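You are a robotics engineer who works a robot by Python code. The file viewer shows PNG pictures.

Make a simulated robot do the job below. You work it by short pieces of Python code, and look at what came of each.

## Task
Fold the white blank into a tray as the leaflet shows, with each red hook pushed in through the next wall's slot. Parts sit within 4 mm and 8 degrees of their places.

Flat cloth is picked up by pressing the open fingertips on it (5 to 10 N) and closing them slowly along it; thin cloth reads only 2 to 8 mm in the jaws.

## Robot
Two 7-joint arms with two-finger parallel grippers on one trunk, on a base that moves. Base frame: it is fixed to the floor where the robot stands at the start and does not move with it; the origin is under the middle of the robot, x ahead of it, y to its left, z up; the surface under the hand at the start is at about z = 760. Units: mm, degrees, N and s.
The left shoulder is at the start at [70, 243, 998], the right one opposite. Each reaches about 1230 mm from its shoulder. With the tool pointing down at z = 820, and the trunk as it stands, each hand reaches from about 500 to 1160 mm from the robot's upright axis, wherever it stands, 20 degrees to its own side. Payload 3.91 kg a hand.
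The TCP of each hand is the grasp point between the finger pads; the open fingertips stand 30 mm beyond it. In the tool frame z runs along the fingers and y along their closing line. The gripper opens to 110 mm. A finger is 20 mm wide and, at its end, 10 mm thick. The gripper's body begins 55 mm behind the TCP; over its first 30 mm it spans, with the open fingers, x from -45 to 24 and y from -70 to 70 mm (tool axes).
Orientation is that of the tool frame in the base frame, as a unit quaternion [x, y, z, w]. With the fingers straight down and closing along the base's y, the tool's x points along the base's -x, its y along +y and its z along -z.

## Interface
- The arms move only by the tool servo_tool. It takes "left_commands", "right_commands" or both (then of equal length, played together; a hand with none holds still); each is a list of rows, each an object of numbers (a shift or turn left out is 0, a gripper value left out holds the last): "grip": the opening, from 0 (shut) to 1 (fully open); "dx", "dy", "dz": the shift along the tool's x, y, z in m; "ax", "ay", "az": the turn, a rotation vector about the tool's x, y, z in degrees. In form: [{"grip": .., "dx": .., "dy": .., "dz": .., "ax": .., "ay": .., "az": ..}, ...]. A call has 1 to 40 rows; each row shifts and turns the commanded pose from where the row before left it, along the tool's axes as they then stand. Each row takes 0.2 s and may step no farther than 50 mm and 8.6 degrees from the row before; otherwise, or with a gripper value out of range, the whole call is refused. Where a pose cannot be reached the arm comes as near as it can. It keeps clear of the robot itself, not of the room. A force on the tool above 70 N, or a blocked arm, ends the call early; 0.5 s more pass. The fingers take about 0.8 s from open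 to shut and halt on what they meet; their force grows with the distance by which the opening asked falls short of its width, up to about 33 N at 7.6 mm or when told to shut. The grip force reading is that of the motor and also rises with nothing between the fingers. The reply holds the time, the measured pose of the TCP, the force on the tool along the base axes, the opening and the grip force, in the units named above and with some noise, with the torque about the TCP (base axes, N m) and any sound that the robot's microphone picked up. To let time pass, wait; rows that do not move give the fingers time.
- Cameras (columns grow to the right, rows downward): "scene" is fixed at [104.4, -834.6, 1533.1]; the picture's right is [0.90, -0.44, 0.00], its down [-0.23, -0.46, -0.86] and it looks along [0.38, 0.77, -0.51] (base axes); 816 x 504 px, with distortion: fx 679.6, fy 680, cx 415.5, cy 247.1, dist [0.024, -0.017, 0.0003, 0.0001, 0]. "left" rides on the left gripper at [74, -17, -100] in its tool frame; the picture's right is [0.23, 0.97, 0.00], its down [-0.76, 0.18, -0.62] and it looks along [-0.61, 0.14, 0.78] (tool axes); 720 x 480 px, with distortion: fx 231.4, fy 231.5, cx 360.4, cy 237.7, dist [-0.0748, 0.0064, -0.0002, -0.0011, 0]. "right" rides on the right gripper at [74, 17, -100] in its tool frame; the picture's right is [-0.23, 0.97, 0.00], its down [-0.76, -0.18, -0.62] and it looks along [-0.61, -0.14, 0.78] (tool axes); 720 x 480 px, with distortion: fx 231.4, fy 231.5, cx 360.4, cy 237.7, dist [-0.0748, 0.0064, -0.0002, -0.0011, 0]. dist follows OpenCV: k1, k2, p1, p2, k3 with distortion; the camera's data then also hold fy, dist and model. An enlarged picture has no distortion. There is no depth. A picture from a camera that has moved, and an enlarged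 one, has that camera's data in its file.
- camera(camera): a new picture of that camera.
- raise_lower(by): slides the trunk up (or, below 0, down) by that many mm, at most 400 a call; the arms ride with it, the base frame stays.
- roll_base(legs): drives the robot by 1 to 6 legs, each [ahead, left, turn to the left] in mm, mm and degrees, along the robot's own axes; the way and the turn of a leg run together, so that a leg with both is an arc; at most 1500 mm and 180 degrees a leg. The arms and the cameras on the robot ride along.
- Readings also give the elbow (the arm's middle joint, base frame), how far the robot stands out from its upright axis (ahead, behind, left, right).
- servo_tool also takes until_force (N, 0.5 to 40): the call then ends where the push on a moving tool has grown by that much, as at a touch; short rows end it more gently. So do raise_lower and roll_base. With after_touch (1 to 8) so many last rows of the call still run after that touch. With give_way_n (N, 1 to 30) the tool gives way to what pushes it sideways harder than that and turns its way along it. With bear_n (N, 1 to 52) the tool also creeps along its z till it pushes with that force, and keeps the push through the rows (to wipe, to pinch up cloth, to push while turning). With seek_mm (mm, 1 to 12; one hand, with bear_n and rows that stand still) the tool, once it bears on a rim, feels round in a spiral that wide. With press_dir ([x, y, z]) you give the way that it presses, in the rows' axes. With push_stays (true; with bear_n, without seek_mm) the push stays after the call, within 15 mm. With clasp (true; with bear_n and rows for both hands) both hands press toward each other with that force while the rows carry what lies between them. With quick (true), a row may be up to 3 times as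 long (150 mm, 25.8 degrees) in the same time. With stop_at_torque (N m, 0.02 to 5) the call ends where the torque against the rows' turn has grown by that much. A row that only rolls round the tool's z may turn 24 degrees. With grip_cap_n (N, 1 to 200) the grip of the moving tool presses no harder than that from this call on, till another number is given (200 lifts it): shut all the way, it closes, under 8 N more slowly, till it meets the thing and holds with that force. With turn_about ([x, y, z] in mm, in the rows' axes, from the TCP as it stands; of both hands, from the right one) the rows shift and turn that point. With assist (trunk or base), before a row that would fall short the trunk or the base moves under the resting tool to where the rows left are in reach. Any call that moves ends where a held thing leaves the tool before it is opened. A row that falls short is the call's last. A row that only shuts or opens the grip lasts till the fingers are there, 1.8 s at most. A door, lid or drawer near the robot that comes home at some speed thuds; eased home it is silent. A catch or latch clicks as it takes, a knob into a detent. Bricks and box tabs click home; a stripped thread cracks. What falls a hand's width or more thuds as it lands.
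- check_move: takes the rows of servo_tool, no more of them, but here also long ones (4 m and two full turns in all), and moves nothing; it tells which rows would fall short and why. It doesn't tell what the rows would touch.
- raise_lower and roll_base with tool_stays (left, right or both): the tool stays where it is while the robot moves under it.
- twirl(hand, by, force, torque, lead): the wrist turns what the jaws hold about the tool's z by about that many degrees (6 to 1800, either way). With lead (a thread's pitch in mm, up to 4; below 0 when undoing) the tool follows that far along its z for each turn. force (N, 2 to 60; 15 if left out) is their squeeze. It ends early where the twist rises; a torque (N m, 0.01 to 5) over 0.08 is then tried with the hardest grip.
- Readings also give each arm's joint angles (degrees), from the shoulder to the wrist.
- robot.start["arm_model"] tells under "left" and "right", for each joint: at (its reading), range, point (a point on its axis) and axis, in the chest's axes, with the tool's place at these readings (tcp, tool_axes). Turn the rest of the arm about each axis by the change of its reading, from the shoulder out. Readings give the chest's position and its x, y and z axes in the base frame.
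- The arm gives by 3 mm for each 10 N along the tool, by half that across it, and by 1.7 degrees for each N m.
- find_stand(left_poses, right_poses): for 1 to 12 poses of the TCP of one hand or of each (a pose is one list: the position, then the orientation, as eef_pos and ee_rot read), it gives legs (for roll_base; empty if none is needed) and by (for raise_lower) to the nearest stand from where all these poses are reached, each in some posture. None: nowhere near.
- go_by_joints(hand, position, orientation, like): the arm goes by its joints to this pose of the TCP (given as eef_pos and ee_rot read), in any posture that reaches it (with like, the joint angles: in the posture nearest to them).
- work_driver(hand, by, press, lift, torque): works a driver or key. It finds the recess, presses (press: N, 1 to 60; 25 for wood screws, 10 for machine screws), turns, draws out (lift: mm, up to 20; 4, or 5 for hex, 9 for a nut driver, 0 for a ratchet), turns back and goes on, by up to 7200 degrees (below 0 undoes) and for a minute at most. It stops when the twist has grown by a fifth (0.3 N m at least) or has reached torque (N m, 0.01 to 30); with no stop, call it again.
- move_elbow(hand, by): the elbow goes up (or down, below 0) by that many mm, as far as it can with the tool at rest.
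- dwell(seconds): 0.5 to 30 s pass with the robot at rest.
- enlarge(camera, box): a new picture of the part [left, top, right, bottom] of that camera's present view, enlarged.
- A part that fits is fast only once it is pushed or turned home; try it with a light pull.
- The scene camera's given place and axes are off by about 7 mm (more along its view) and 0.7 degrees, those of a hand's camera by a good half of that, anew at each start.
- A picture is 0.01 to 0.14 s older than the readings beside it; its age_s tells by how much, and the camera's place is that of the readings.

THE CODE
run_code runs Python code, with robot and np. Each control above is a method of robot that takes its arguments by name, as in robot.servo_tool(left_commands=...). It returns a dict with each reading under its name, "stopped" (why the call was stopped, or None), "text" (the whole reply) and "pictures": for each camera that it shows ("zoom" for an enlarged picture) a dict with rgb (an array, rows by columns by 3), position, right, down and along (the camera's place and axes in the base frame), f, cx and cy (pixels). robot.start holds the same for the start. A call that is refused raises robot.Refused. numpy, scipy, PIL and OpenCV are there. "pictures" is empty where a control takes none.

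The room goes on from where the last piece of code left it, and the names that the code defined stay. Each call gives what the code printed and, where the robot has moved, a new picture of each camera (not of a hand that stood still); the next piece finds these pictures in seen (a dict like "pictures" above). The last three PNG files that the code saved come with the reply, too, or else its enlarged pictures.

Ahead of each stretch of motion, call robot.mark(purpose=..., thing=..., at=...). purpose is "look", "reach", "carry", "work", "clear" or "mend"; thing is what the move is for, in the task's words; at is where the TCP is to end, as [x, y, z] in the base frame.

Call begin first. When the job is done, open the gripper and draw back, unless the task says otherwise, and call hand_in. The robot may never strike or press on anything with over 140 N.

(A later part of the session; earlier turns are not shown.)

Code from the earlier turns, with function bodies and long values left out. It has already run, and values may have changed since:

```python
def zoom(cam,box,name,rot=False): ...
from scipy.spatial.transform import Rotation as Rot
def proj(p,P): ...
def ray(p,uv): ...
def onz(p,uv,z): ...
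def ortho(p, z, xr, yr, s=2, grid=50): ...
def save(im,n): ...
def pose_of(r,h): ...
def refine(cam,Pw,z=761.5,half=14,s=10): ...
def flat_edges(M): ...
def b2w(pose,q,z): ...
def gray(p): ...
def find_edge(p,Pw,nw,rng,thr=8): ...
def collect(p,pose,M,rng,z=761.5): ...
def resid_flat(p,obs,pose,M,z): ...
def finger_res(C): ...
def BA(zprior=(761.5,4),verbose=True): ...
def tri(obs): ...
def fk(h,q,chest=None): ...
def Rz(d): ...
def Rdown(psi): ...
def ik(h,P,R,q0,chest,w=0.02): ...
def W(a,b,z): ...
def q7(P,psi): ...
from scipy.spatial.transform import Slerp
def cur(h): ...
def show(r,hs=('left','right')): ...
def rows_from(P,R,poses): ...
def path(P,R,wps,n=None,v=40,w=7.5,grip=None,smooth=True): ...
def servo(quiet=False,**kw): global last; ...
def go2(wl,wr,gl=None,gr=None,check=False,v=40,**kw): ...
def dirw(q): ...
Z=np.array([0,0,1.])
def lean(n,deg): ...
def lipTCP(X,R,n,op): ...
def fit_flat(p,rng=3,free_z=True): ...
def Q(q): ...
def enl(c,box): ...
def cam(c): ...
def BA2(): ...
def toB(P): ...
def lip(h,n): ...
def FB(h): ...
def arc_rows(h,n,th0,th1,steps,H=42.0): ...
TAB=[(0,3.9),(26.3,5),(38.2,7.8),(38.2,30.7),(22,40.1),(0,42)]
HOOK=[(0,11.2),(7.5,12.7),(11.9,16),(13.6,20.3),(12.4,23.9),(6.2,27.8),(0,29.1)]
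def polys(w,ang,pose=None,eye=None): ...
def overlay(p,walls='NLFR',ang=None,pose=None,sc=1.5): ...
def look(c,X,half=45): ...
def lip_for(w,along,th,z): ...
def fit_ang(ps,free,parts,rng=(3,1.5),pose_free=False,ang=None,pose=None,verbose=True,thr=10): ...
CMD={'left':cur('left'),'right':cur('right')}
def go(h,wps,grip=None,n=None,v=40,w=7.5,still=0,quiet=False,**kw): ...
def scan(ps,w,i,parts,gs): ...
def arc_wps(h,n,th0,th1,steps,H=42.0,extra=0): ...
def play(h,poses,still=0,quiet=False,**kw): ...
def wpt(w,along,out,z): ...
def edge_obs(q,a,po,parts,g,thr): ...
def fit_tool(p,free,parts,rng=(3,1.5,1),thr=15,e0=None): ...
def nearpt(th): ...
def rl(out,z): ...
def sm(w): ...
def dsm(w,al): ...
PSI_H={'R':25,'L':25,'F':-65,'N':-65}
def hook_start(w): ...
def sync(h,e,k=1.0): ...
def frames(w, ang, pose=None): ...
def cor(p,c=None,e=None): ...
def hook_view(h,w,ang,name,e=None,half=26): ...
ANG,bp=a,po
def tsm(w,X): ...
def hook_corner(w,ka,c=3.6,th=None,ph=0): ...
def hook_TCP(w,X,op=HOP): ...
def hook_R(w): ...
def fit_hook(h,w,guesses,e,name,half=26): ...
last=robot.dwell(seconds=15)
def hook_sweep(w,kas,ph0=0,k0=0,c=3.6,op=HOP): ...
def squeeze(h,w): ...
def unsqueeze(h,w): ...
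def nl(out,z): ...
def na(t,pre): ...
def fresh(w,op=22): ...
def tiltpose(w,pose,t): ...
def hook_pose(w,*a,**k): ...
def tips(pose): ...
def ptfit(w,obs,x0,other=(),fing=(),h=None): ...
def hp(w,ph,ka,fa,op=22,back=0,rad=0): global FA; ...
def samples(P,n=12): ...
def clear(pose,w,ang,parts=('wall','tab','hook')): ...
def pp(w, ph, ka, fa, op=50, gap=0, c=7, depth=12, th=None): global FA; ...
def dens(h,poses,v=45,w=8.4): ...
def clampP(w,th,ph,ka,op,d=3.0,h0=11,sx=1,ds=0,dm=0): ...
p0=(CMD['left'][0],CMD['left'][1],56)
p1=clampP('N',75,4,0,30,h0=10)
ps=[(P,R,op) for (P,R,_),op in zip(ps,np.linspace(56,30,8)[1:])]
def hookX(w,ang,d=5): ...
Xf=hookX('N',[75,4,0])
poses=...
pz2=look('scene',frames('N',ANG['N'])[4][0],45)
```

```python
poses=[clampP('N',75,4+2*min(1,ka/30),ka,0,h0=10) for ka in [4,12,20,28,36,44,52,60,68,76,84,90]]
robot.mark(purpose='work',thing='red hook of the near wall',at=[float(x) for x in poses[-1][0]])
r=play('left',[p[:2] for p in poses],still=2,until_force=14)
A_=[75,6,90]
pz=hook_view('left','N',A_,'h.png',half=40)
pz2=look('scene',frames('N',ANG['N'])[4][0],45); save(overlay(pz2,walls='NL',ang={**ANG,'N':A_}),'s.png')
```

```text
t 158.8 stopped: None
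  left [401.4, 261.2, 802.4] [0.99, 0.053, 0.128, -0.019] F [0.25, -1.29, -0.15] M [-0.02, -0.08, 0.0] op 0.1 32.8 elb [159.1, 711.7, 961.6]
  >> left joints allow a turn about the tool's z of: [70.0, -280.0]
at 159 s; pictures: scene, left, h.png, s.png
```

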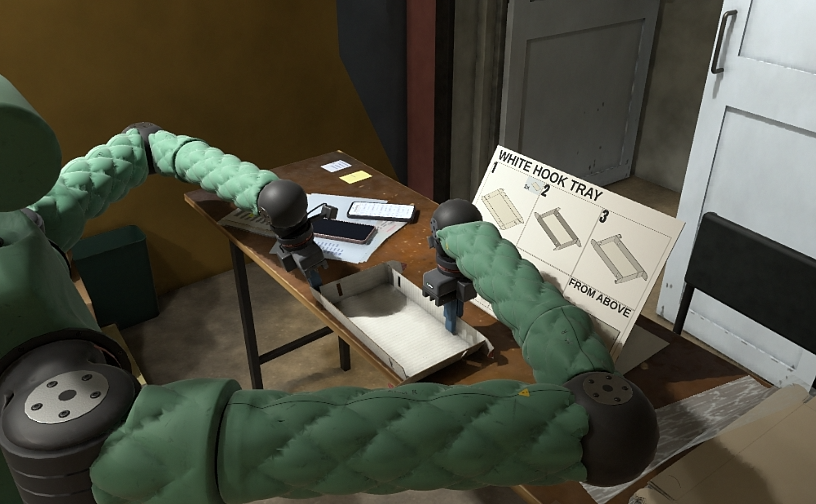

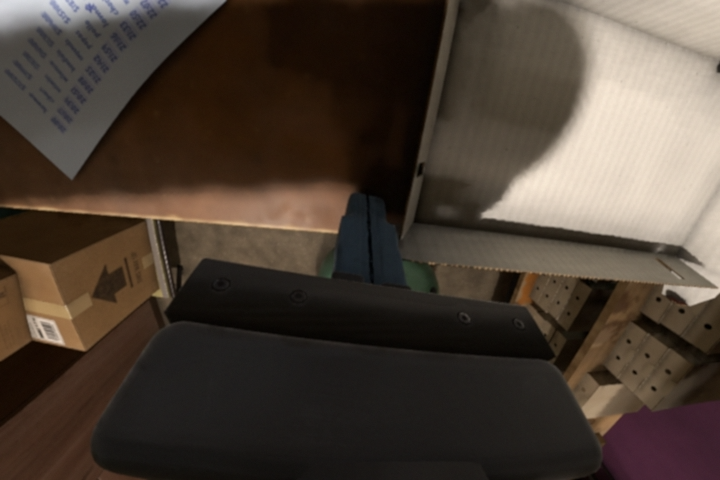

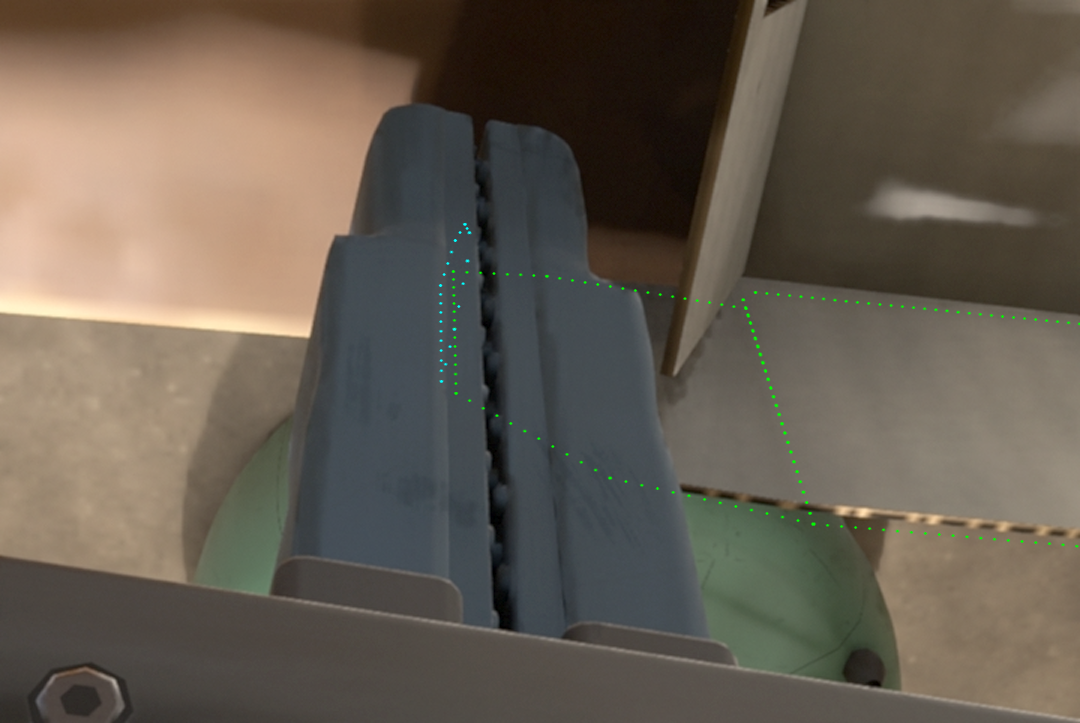

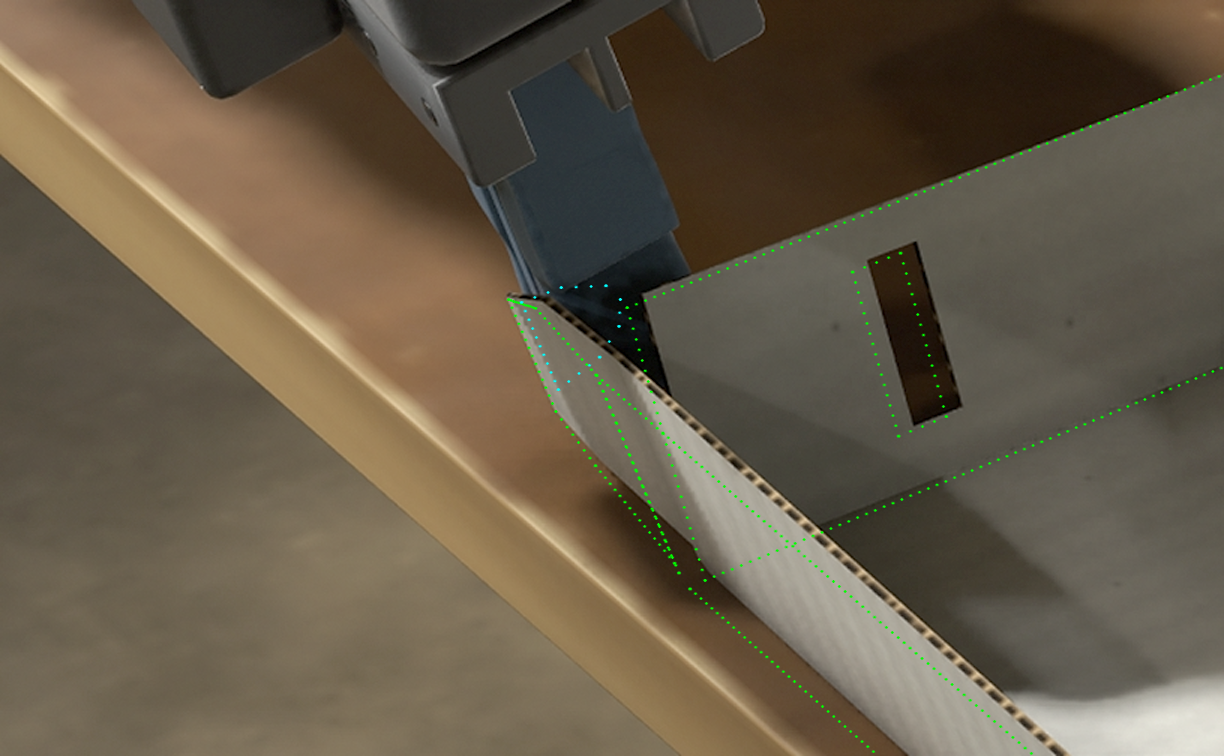

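```python
ps=enl('scene',[275,250,515,415])
a_,po=fit_ang([ps,pz2],[('N',0),('L',0),('R',0),('F',0)],[('N','wall'),('N','slot'),('L','wall'),('L','slot'),('F','wall'),('F','slot'),('R','wall')],pose_free=True,ang={**ANG,'N':[77,4,90]},rng=(3,1.5,1))
P0,R0=CMD['left']; s_,m_=sm('N')
pre=hook_pose('N',45,12,3.6,24,198,7)
mid=(P0+m_*7+s_*3+Z*3,P0 is None or R0)
ps_=path(P0,R0,[(P0+m_*7+s_*6+Z*3,R0@Rz(-10)),pre[:2]],n=11)
ops=np.interp(range(11),[0,4,10],[13,13,24])
for (P,R,_),op in zip(ps_,ops):
    print(tsm('N',P).round(1),op,[min(clear((P,R,op),'N',a).values()) for a in ([39,6,45],[39,12,45],[39,20,45],[45,12,50])],clear((P,R,op),'L',ANG['L'],('wall',)))
```

```text
fit 172 inl 162 {'N0': 75.9, 'L0': 67.0, 'R0': 65.6, 'F0': 91.5} [509.64 100.79  11.36]
[39.8  8.8 45.8] 13.0 [8.5, 5.0, 3.8, 3.1] {'+wall': 6.9, '-wall': 29.9}
[44.  12.1 47.5] 13.0 [11.8, 8.9, 6.0, 7.1] {'+wall': 10.6, '-wall': 33.4}
[46.6  7.9 47.1] 13.0 [7.7, 6.2, 2.6, 5.5] {'+wall': 12.2, '-wall': 34.7}
[49.3  3.6 46.7] 13.0 [5.2, 4.4, -0.7, 2.2] {'+wall': 14.2, '-wall': 36.4}
[51.9 -0.7 46.3] 13.0 [4.8, 1.0, -3.3, -1.0] {'+wall': 16.6, '-wall': 38.5}
[54.5 -5.  45.9] 14.833333333333334 [2.3, -1.3, -5.4, -3.1] {'+wall': 18.7, '-wall': 41.8}
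[57.2 -9.3 45.5] 16.666666666666668 [-0.0, -3.2, -4.4, -5.0] {'+wall': 21.2, '-wall': 45.3}
[ 59.8 -13.5  45.1] 18.5 [-1.6, -2.7, -2.2, -3.9] {'+wall': 24.4, '-wall': 48.9}
[ 62.4 -17.8  44.7] 20.333333333333332 [-0.3, -0.7, 0.9, -1.2] {'+wall': 28.1, '-wall': 52.5}
[ 65.1 -22.1  44.3] 22.166666666666664 [2.2, 2.3, 5.1, 2.9] {'+wall': 32.3, '-wall': 56.1}
[ 66.4 -24.3  44.1] 24.0 [3.8, 4.2, 7.3, 5.0] {'+wall': 34.5, '-wall': 58.3}
at 159 s; pictures: 387_zoom.png
```

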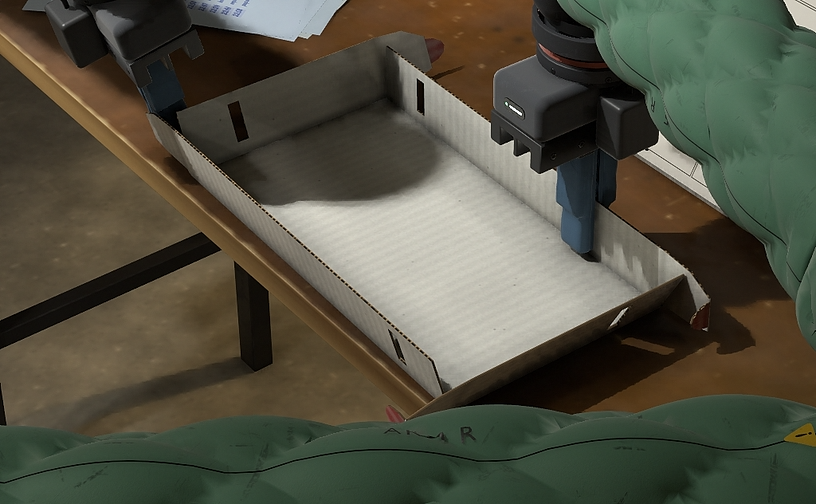

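```python
pre=hook_pose('N',45,12,3.6,24,198,9)
sl=Slerp([0,1],Rot.from_matrix([R0,pre[1]]))
ps_=path(P0,R0,[(P0+m_*7+s_*5+Z*3,sl(.12).as_matrix()),(P0+m_*2+s_*23+Z*3,sl(.5).as_matrix()),pre[:2]],n=11)
ops=np.interp(range(11),[0,4,10],[13,13,24])
poses=[(P0,R0,13),(P0,R0,13)]+[(P,R,op) for (P,R,_),op in zip(ps_,ops)]
cl=[[min(clear(p,'N',a).values()) for a in ([39,6,45],[39,12,45],[39,20,45],[45,12,50])] for p in poses[2:]]
print(cl)
if np.min(cl)>2:
    robot.mark(purpose='reach',thing='red hook of the near wall',at=[float(x) for x in pre[0]])
    r=play('left',poses)
    ps=enl('scene',[275,250,515,415]); pz2=look('scene',frames('N',ANG['N'])[4][0],45)
    a_,po=fit_ang([ps,pz2],[('N',0),('L',0),('R',0),('F',0)],[('N','wall'),('N','slot'),('L','wall'),('L','slot'),('F','wall'),('F','slot'),('R','wall')],pose_free=True,ang={**ANG,'N':[40,12,45]},rng=(3,1.5,1))
    A_=[a_['N'][0],12,45]
    pz=hook_view('left','N',A_,'h.png',half=34)
    save(overlay(pz2,walls='NL',ang={**ANG,'N':A_},pose=po),'s.png')
```

```text
[[8.7, 5.1, 3.7, 3.1], [12.3, 9.2, 6.5, 7.4], [11.7, 9.8, 4.6, 7.2], [12.4, 9.2, 4.6, 6.2], [13.1, 9.7, 6.6, 7.3], [11.6, 8.6, 6.4, 6.7], [7.6, 5.6, 4.1, 4.1], [4.9, 3.9, 3.2, 2.7], [3.9, 3.4, 4.0, 2.6], [4.3, 4.4, 7.3, 5.0], [5.1, 5.6, 9.1, 6.9]]
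t 162.1 stopped: None
  left [365.8, 285.2, 801.1] [0.736, 0.664, 0.112, 0.065] F [0.7, -0.3, 0.1] M [0.01, -0.01, 0.02] op 22.6 0.0 elb [116.2, 731.9, 936.0]
  >> left joints allow a turn about the tool's z of: [150.0, -200.0]
fit 184 inl 173 {'N0': 40.4, 'L0': 68.0, 'R0': 65.4, 'F0': 91.0} [509.2  100.22  11.75]
at 162 s; pictures: scene, left, h.png, s.png
```

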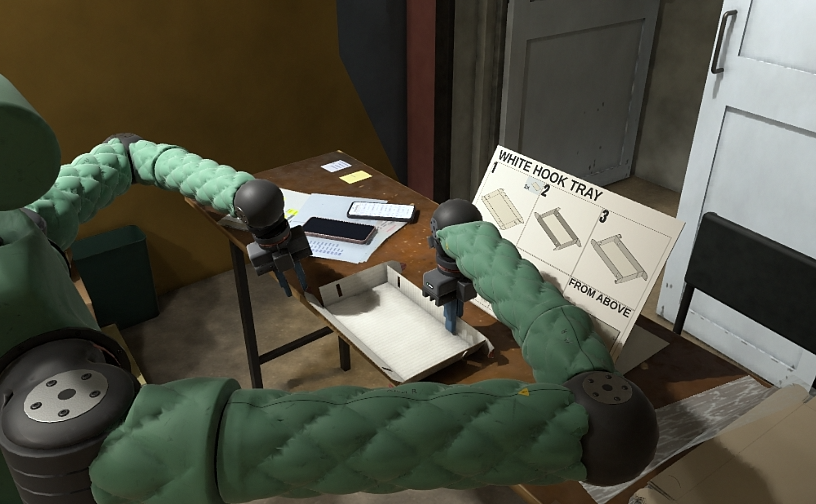

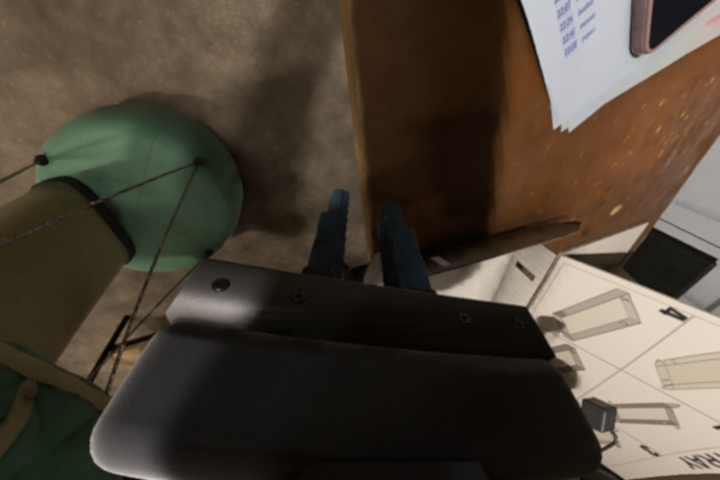

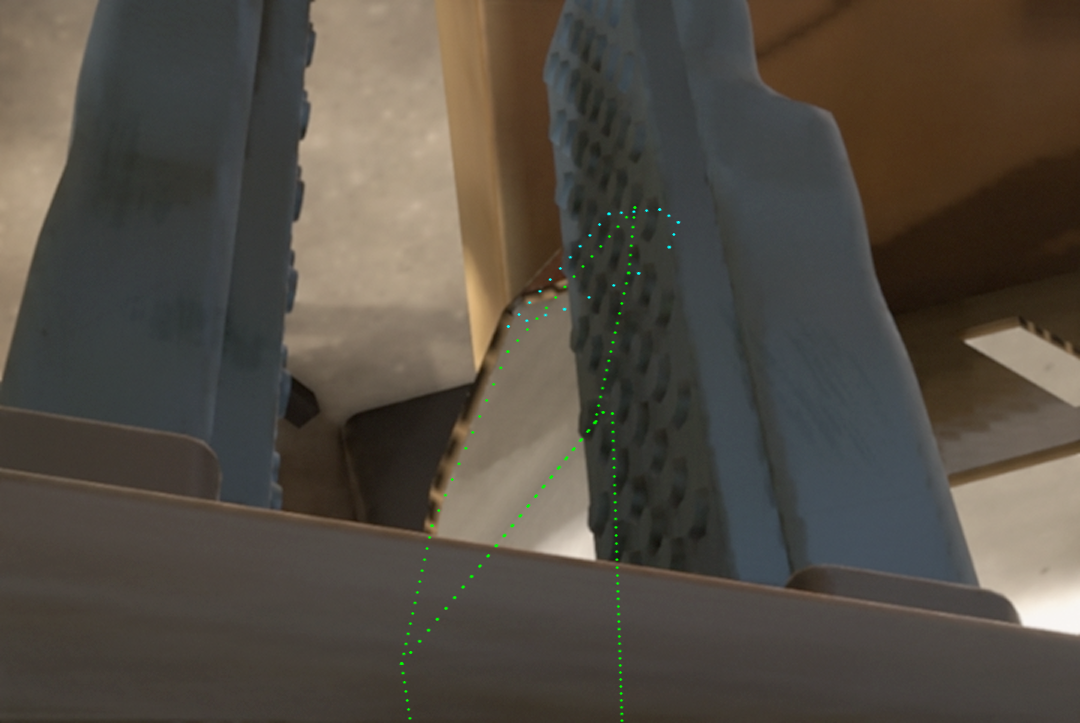

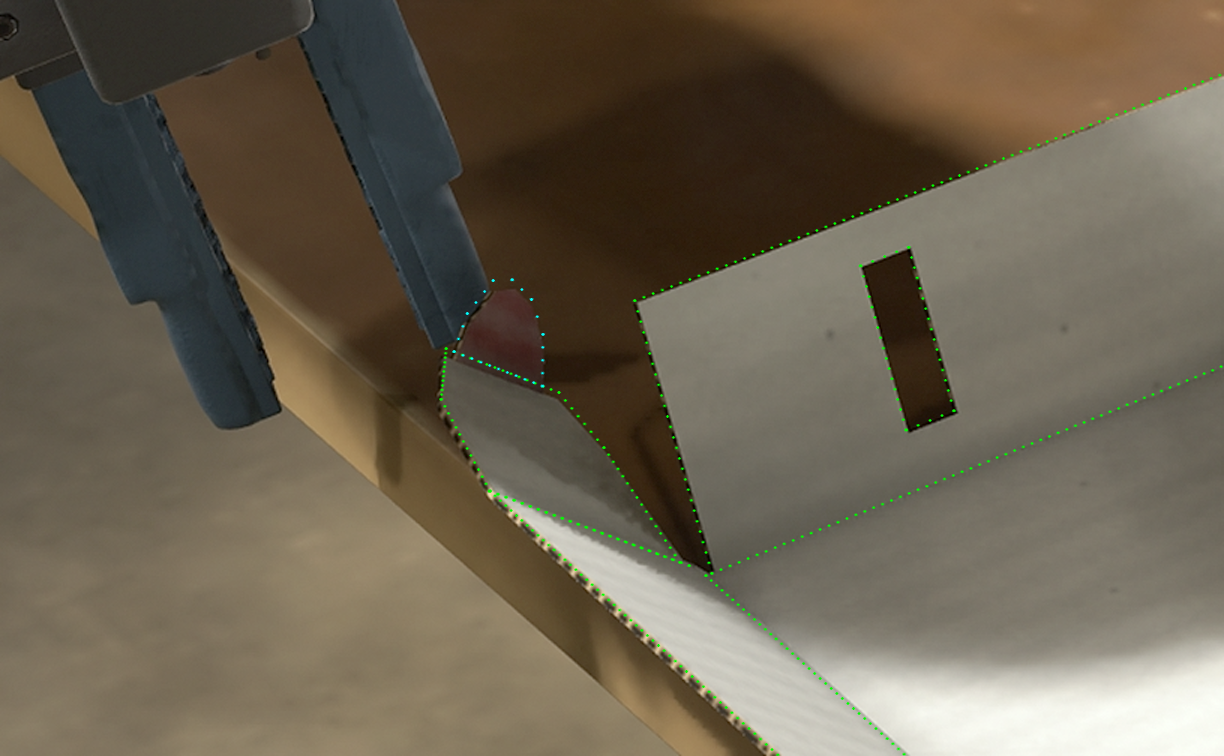

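```python
bp=np.array(po); yaw=bp[2]
for w in 'NLRF': ANG[w][0]=float(a_[w][0])
ANG['N'][1:]=[11,45]
a_,_=fit_ang([pz2],[('N',1),('N',2)],[('N','tab'),('N','hook')],rng=(1.5,1))
ANG['N']=[float(x) for x in a_['N']]
ph0,k0=ANG['N'][1:]
spec=[(k0,ph0,3.6,24,198,3),(k0,ph0,3.6,24,198,0),(62,ph0,3.8,23,196,0),(80,ph0-1,4.2,22,192,0),(97,ph0-3,4.6,22,187,0),(113,ph0-6,5,21,181,0),(127,1,5,21,175,0)]
poses=[hook_pose('N',*s) for s in spec]
for s,p in zip(spec,poses):
    a=[ANG['N'][0],s[1],s[0]]
    H=(polys('N',a)['hook']-p[0])@p[1]
    print(s[0],clear(p,'N',a),'tip x,y-op/2,z',(H[3]-[0,p[2]/2,0]).round(1),(H[1]-[0,p[2]/2,0]).round(1),clear(p,'L',ANG['L'],('wall',)))
```

```text
fit 26 inl 22 {'N1': 11.2, 'N2': 45.6} [509.2  100.22  11.75]
45.63798244906384 {'+wall': 48.9, '+tab': 11.2, '+hook': 1.7, '-wall': 56.5, '-tab': 22.6, '-hook': 22.8} tip x,y-op/2,z [-12.5   6.4  19.8] [-15.6   7.6  28.9] {'+wall': 31.7, '-wall': 54.9}
45.63798244906384 {'+wall': 47.0, '+tab': 9.3, '+hook': -0.3, '-wall': 54.0, '-tab': 19.6, '-hook': 19.9} tip x,y-op/2,z [-10.5   4.1  19.8] [-13.7   5.3  28.9] {'+wall': 29.0, '-wall': 51.9}
62 {'+wall': 44.7, '+tab': 7.1, '+hook': -0.1, '-wall': 49.5, '-tab': 14.7, '-hook': 15.0} tip x,y-op/2,z [-10.7   4.2  19.9] [-12.5   4.2  29.4] {'+wall': 25.9, '-wall': 47.1}
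80 {'+wall': 41.0, '+tab': 5.0, '+hook': -0.2, '-wall': 43.8, '-tab': 9.6, '-hook': 10.5} tip x,y-op/2,z [-10.8   4.4  20. ] [-10.9   3.7  29.7] {'+wall': 22.7, '-wall': 42.7}
97 {'+wall': 37.8, '+tab': 4.9, '+hook': -0.9, '-wall': 38.9, '-tab': 7.0, '-hook': 8.8} tip x,y-op/2,z [-11.5   3.7  20.1] [-10.    3.   29.7] {'+wall': 20.5, '-wall': 40.2}
113 {'+wall': 35.6, '+tab': 4.1, '+hook': -1.5, '-wall': 35.0, '-tab': 5.3, '-hook': 8.6} tip x,y-op/2,z [-13.    3.4  20.2] [-10.1   3.2  29.5] {'+wall': 20.1, '-wall': 39.1}
127 {'+wall': 33.7, '+tab': 3.1, '+hook': -1.9, '-wall': 31.5, '-tab': 4.8, '-hook': 9.7} tip x,y-op/2,z [-13.9   2.5  20.3] [-10.2   3.2  29.3] {'+wall': 20.5, '-wall': 39.5}
at 162 s; pictures: none, as the robot has not moved
```

```python
poses=[(P+R[:,2]*2,R,op) for P,R,op in poses]
print([tips(p)[:,2].min().round(1) for p in poses])
robot.mark(purpose='work',thing='red hook of the near wall',at=[float(x) for x in poses[-1][0]])
r=play('left',poses)
A_=[ANG['N'][0],1,130]
pz=hook_view('left','N',A_,'h.png',half=34)
pz2=look('scene',frames('N',ANG['N'])[4][0],45); save(overlay(pz2,walls='NL',ang={**ANG,'N':A_}),'s.png')
```

```text
[np.float64(7.2), np.float64(7.6), np.float64(9.2), np.float64(9.5), np.float64(8.5), np.float64(6.5), np.float64(3.3)]
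t 164.0 stopped: None
  left [370.5, 261.4, 794.5] [0.591, 0.796, 0.097, 0.088] F [-0.6, 1.3, 0.1] M [0.01, -0.03, 0.02] op 22.7 0.3 elb [144.6, 716.3, 917.0]
  >> left joints allow a turn about the tool's z of: [170.0, -180.0]
at 164 s; pictures: scene, left, h.png, s.png
```

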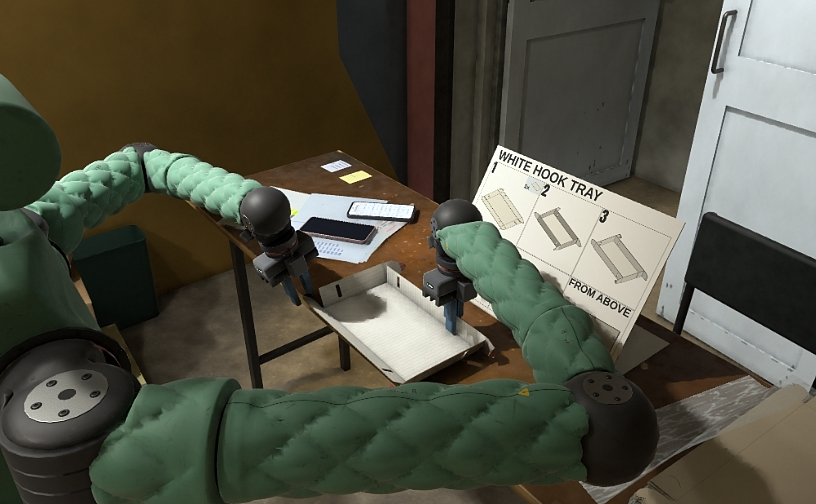

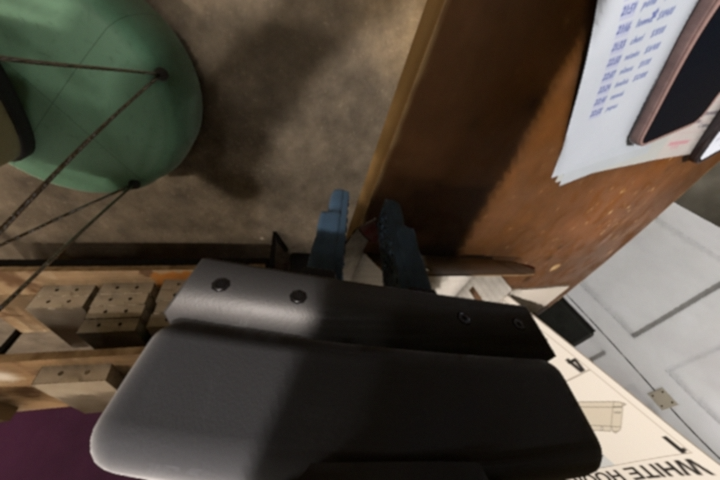

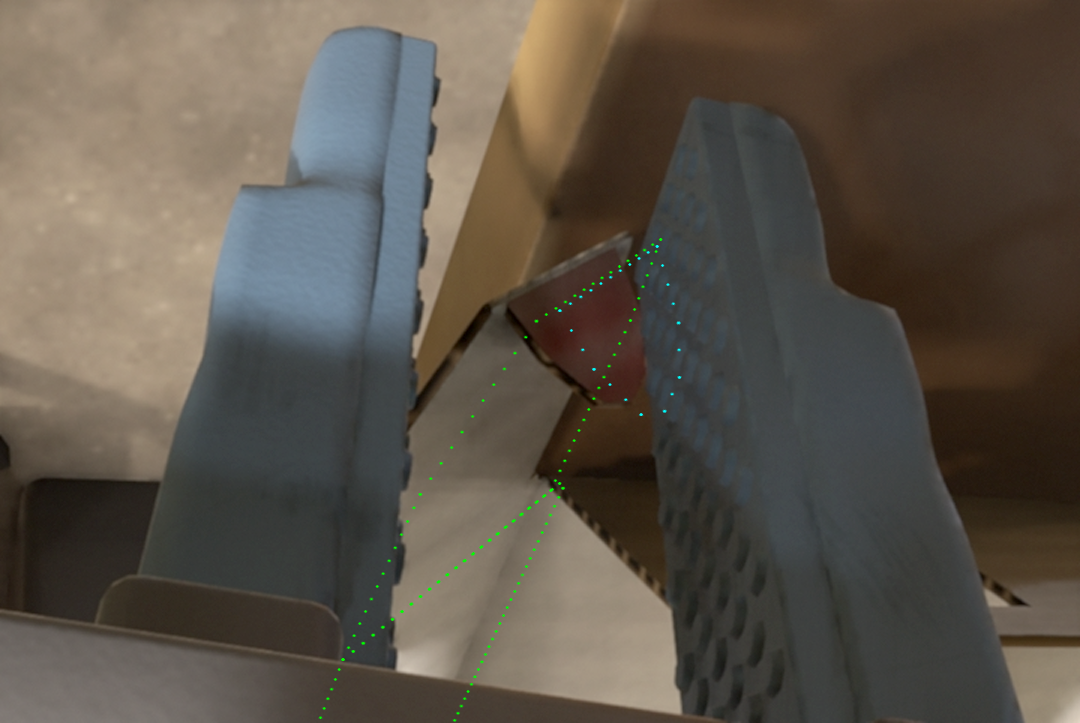

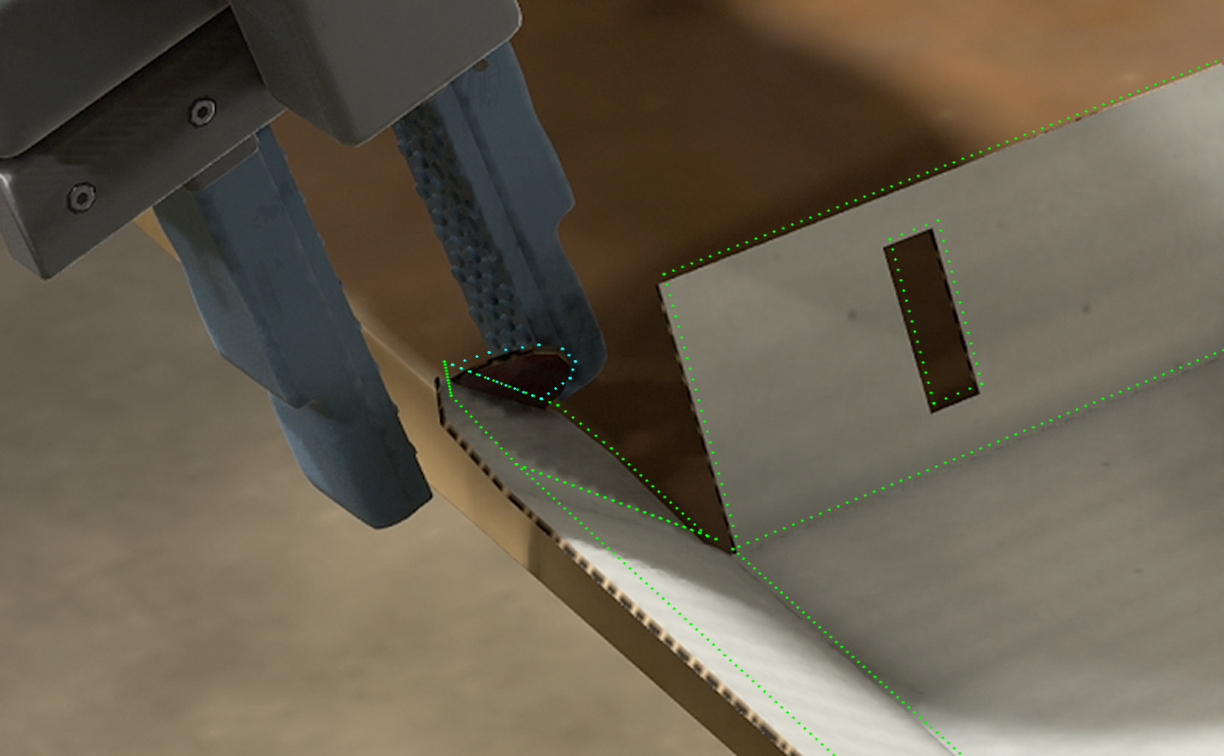

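```python
P,R=CMD['left']; s_,m_=sm('N')
poses=[(P-s_*2+m_*.5,R,17),(P-s_*4+m_*1.5+Z*1,R,13),(P-s_*4.5+m_*3+Z*3,R,9)]
robot.mark(purpose='work',thing='red hook of the near wall',at=[float(x) for x in poses[-1][0]])
r=play('left',poses,still=2)
A_=[55,0,175]
pz=hook_view('left','N',A_,'h.png',half=34)
pz2=look('scene',frames('N',ANG['N'])[4][0],45); save(overlay(pz2,walls='NL',ang={**ANG,'N':A_}),'s.png')
```

```text
t 165.1 stopped: None
  left [376.2, 258.5, 798.2] [0.591, 0.796, 0.095, 0.088] F [-0.5, 1.67, -0.25] M [0.02, 0.01, -0.02] op 7.7 1.0 elb [150.5, 710.9, 915.6]
  >> left joints allow a turn about the tool's z of: [170.0, -180.0]
at 165 s; pictures: scene, left, h.png, s.png
```

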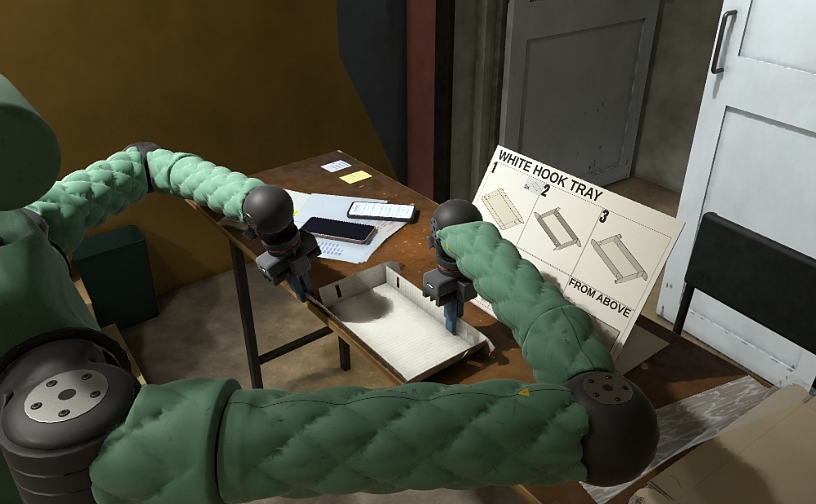

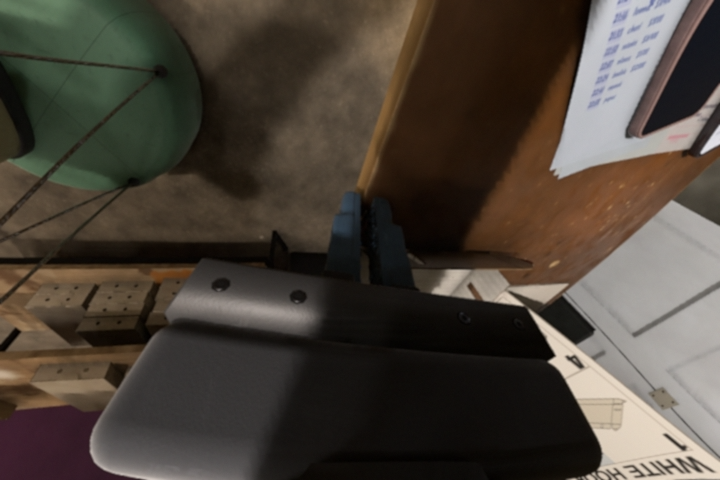

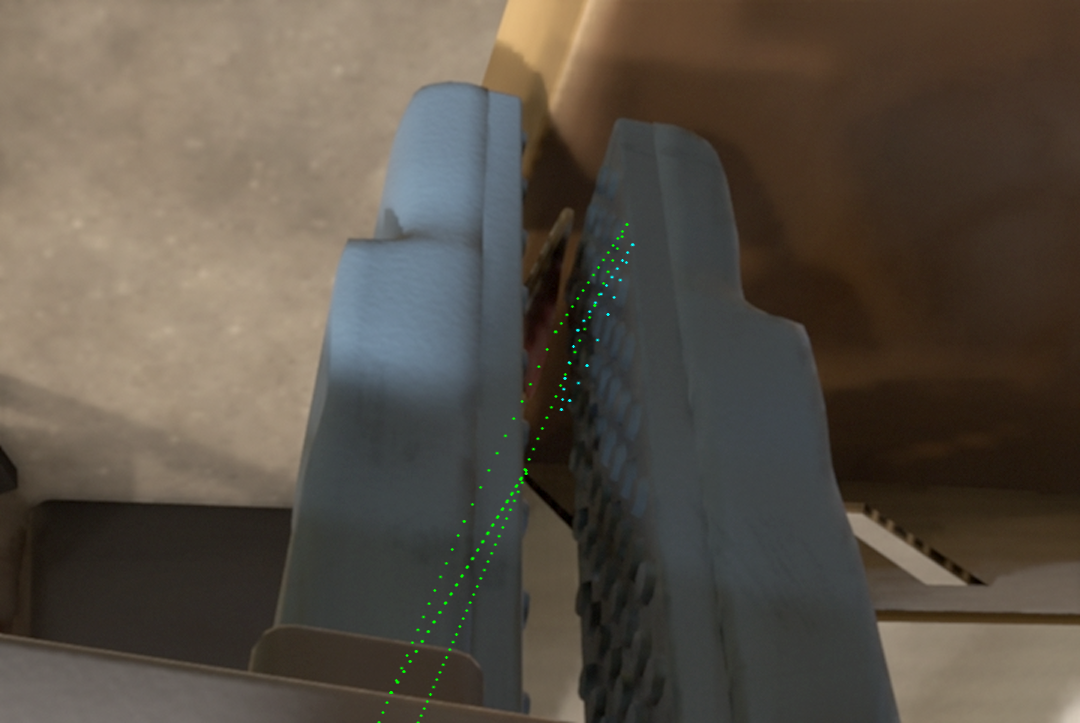

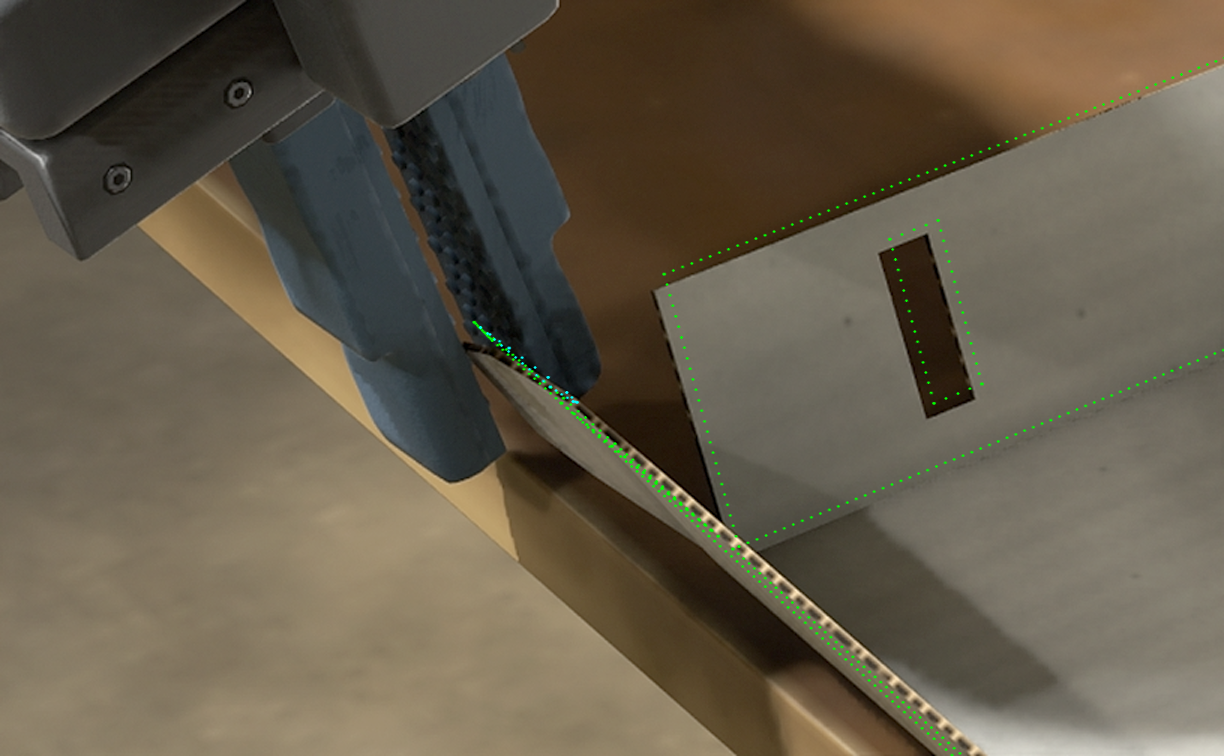

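```python
P,R=CMD['left']
poses=[(P+s_*1-m_*1-Z*1,R,15),(P+s_*4-m_*2-Z*1,R,23),(P+s_*11-m_*1+Z*1,R,23),(P+s_*19+Z*12,R,23),(P+s_*19+Z*34+m_*6,R,23)]
robot.mark(purpose='clear',thing='red hook of the near wall',at=[float(x) for x in poses[-1][0]])
r=play('left',poses)
ps=enl('scene',[275,250,515,415]); pz2=look('scene',frames('N',ANG['N'])[4][0],45)
PARTS=[('N','wall'),('N','slot'),('L','wall'),('L','slot'),('F','wall'),('F','slot'),('R','wall')]
a_,po=fit_ang([ps,pz2],[('N',0),('L',0),('R',0),('F',0)],PARTS,pose_free=True,ang={**ANG,'N':[40,2,95]},rng=(3,1.5,1))
a_,_=fit_ang([pz2],[('N',1),('N',2)],[('N','tab'),('N','hook')],rng=(2,1.5,1),ang=a_,pose=po)
save(overlay(pz2,walls='NL',ang=a_,pose=po),'s.png')
for th in (68,75,82):
    ps_=[clampP('L',th,0,0,24,h0=55,sx=-1)]+[clampP('L',th,3,ka,0,h0=10,sx=-1) for ka in (0,40,80)]
    print(th,robot.check_move(left_commands=rows_from(*CMD['left'],ps_))['text'])
```

```text
t 166.6 stopped: None
  left [378.1, 277.8, 833.8] [0.591, 0.796, 0.094, 0.088] F [0.6, 0.4, 0.4] M [-0.01, 0.01, -0.02] op 22.5 0.0 elb [135.5, 723.6, 936.0]
  >> left joints allow a turn about the tool's z of: [170.0, -180.0]
fit 186 inl 176 {'N0': 40.3, 'L0': 68.3, 'R0': 65.4, 'F0': 91.0} [508.93  99.61  12.08]
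fit 21 inl 18 {'N1': 4.7, 'N2': 101.1} [508.93  99.61  12.08]
68 every row is in reach
75 every row is in reach
82 every row is in reach
at 167 s; pictures: scene, left, s.png
```

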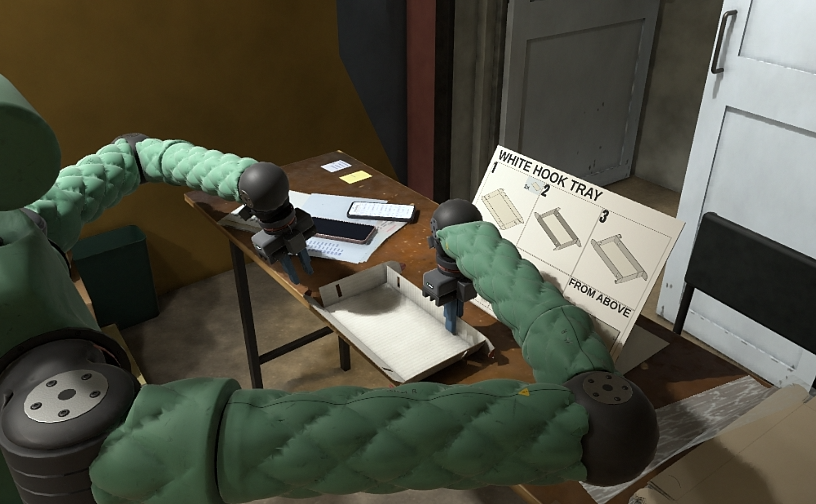

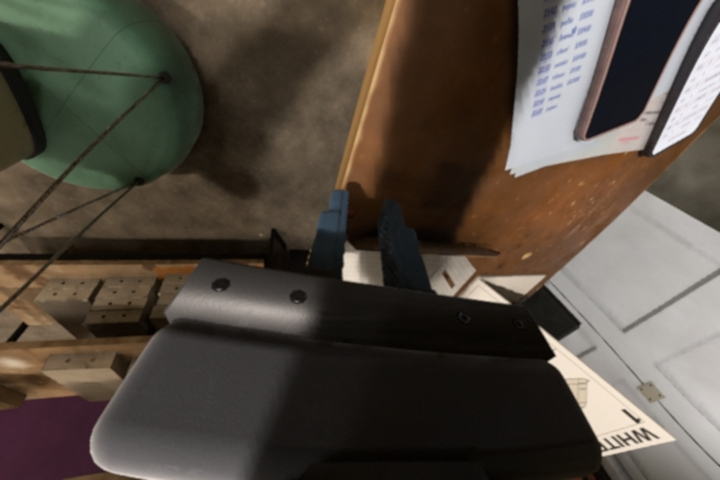

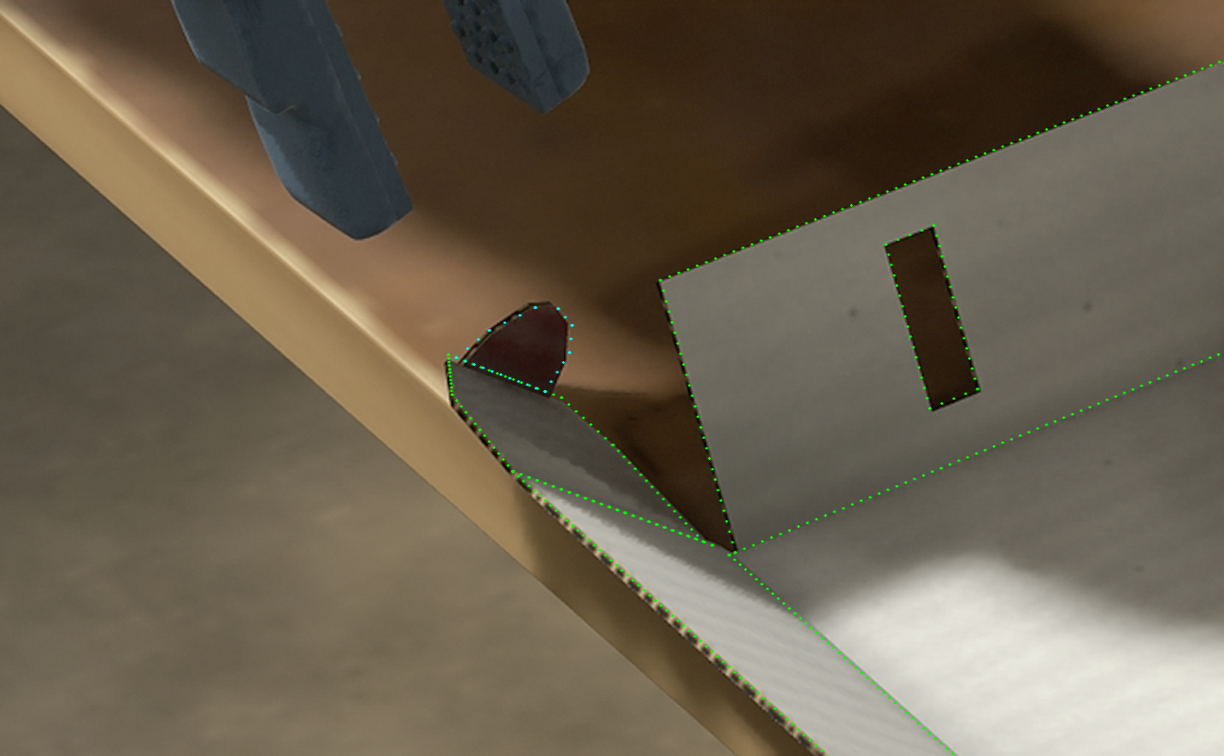

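```python
bp=np.array(po); yaw=bp[2]; ANG={w:[float(x) for x in v] for w,v in a_.items()}
pz2=look('scene',frames('L',ANG['L'])[4][0],45)
a_,_=fit_ang([pz2],[('L',1)],[('L','tab'),('L','hook')],rng=(2,1.5,1))
th=70
pa=clampP('L',th,1,0,20,h0=50,sx=-1); p1=clampP('L',th,1,0,20,h0=10,sx=-1)
P,R=CMD['left']; sl=Slerp([0,1],Rot.from_matrix([R,pa[1]]))
mid=(P+pa[0])/2+Z*18+dirw([0,1])*10
ps_=path(P,R,[(mid,sl(.5).as_matrix()),(pa[0],sl(.96).as_matrix()),p1[:2]],n=17,v=22)
poses=[(P,R,20) for P,R,_ in ps_]
print([(min(clear(p,'L',ANG['L']).values()),tips(p)[:,2].min().round(1)) for p in poses])
```

```text
fit 11 inl 7 {'L1': 3.6} [508.93  99.61  12.08]
[(33.6, np.float64(41.8)), (28.3, np.float64(44.7)), (26.0, np.float64(47.8)), (24.9, np.float64(51.0)), (24.6, np.float64(54.3)), (25.3, np.float64(57.7)), (26.8, np.float64(60.6)), (27.1, np.float64(60.8)), (23.9, np.float64(57.5)), (21.1, np.float64(54.2)), (18.2, np.float64(51.1)), (15.3, np.float64(48.1)), (13.8, np.float64(45.3)), (17.5, np.float64(42.6)), (11.2, np.float64(29.9)), (7.7, np.float64(12.7)), (7.6, np.float64(4.1))]
at 167 s; pictures: 416_zoom.png
```

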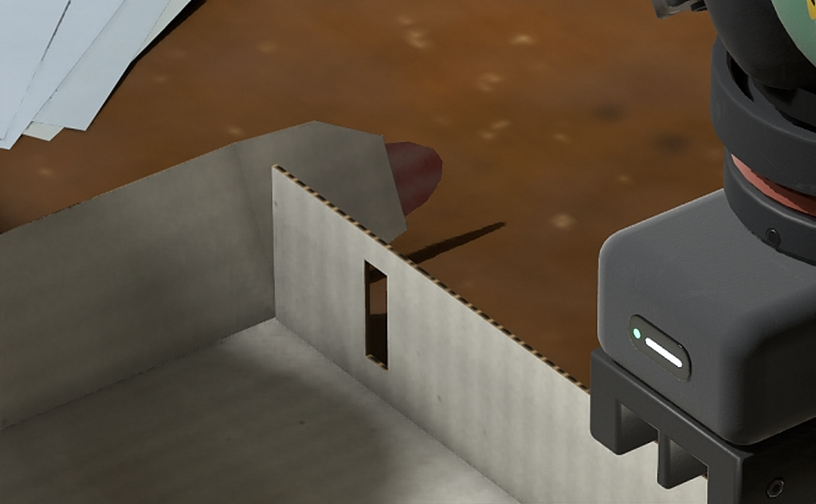

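```python
th=71
pa=clampP('L',th,3,0,20,h0=50,sx=-1); p1=clampP('L',th,3,0,20,h0=11.5,sx=-1)
sl=Slerp([0,1],Rot.from_matrix([R,pa[1]]))
P,R=CMD['left']
ps_=path(P,R,[(mid,sl(.5).as_matrix()),(pa[0],sl(.96).as_matrix()),p1[:2]],n=17,v=22)
poses=[(P_,R_,18) for P_,R_,_ in ps_]
robot.mark(purpose='reach',thing='red hook of the left wall',at=[float(x) for x in p1[0]])
r=play('left',poses)
ANG['L'][1]=3.
pz=hook_view('left','L',ANG['L'],'h.png',half=34)
pz2=look('scene',frames('L',ANG['L'])[4][0],45); save(overlay(pz2,walls='LF'),'s.png')
print(CMD['left'][0])
```

```text
t 170.5 stopped: None
  left [601.9, 274.4, 798.4] [-0.076, 0.983, -0.164, 0.021] F [-0.6, -0.6, 0.4] M [0.02, 0.0, 0.04] op 17.7 0.1 elb [217.7, 658.2, 873.2]
  >> left joints allow a turn about the tool's z of: [220.0, -110.0]
[603.28 274.64 801.45]
at 170 s; pictures: scene, left, h.png, s.png
```

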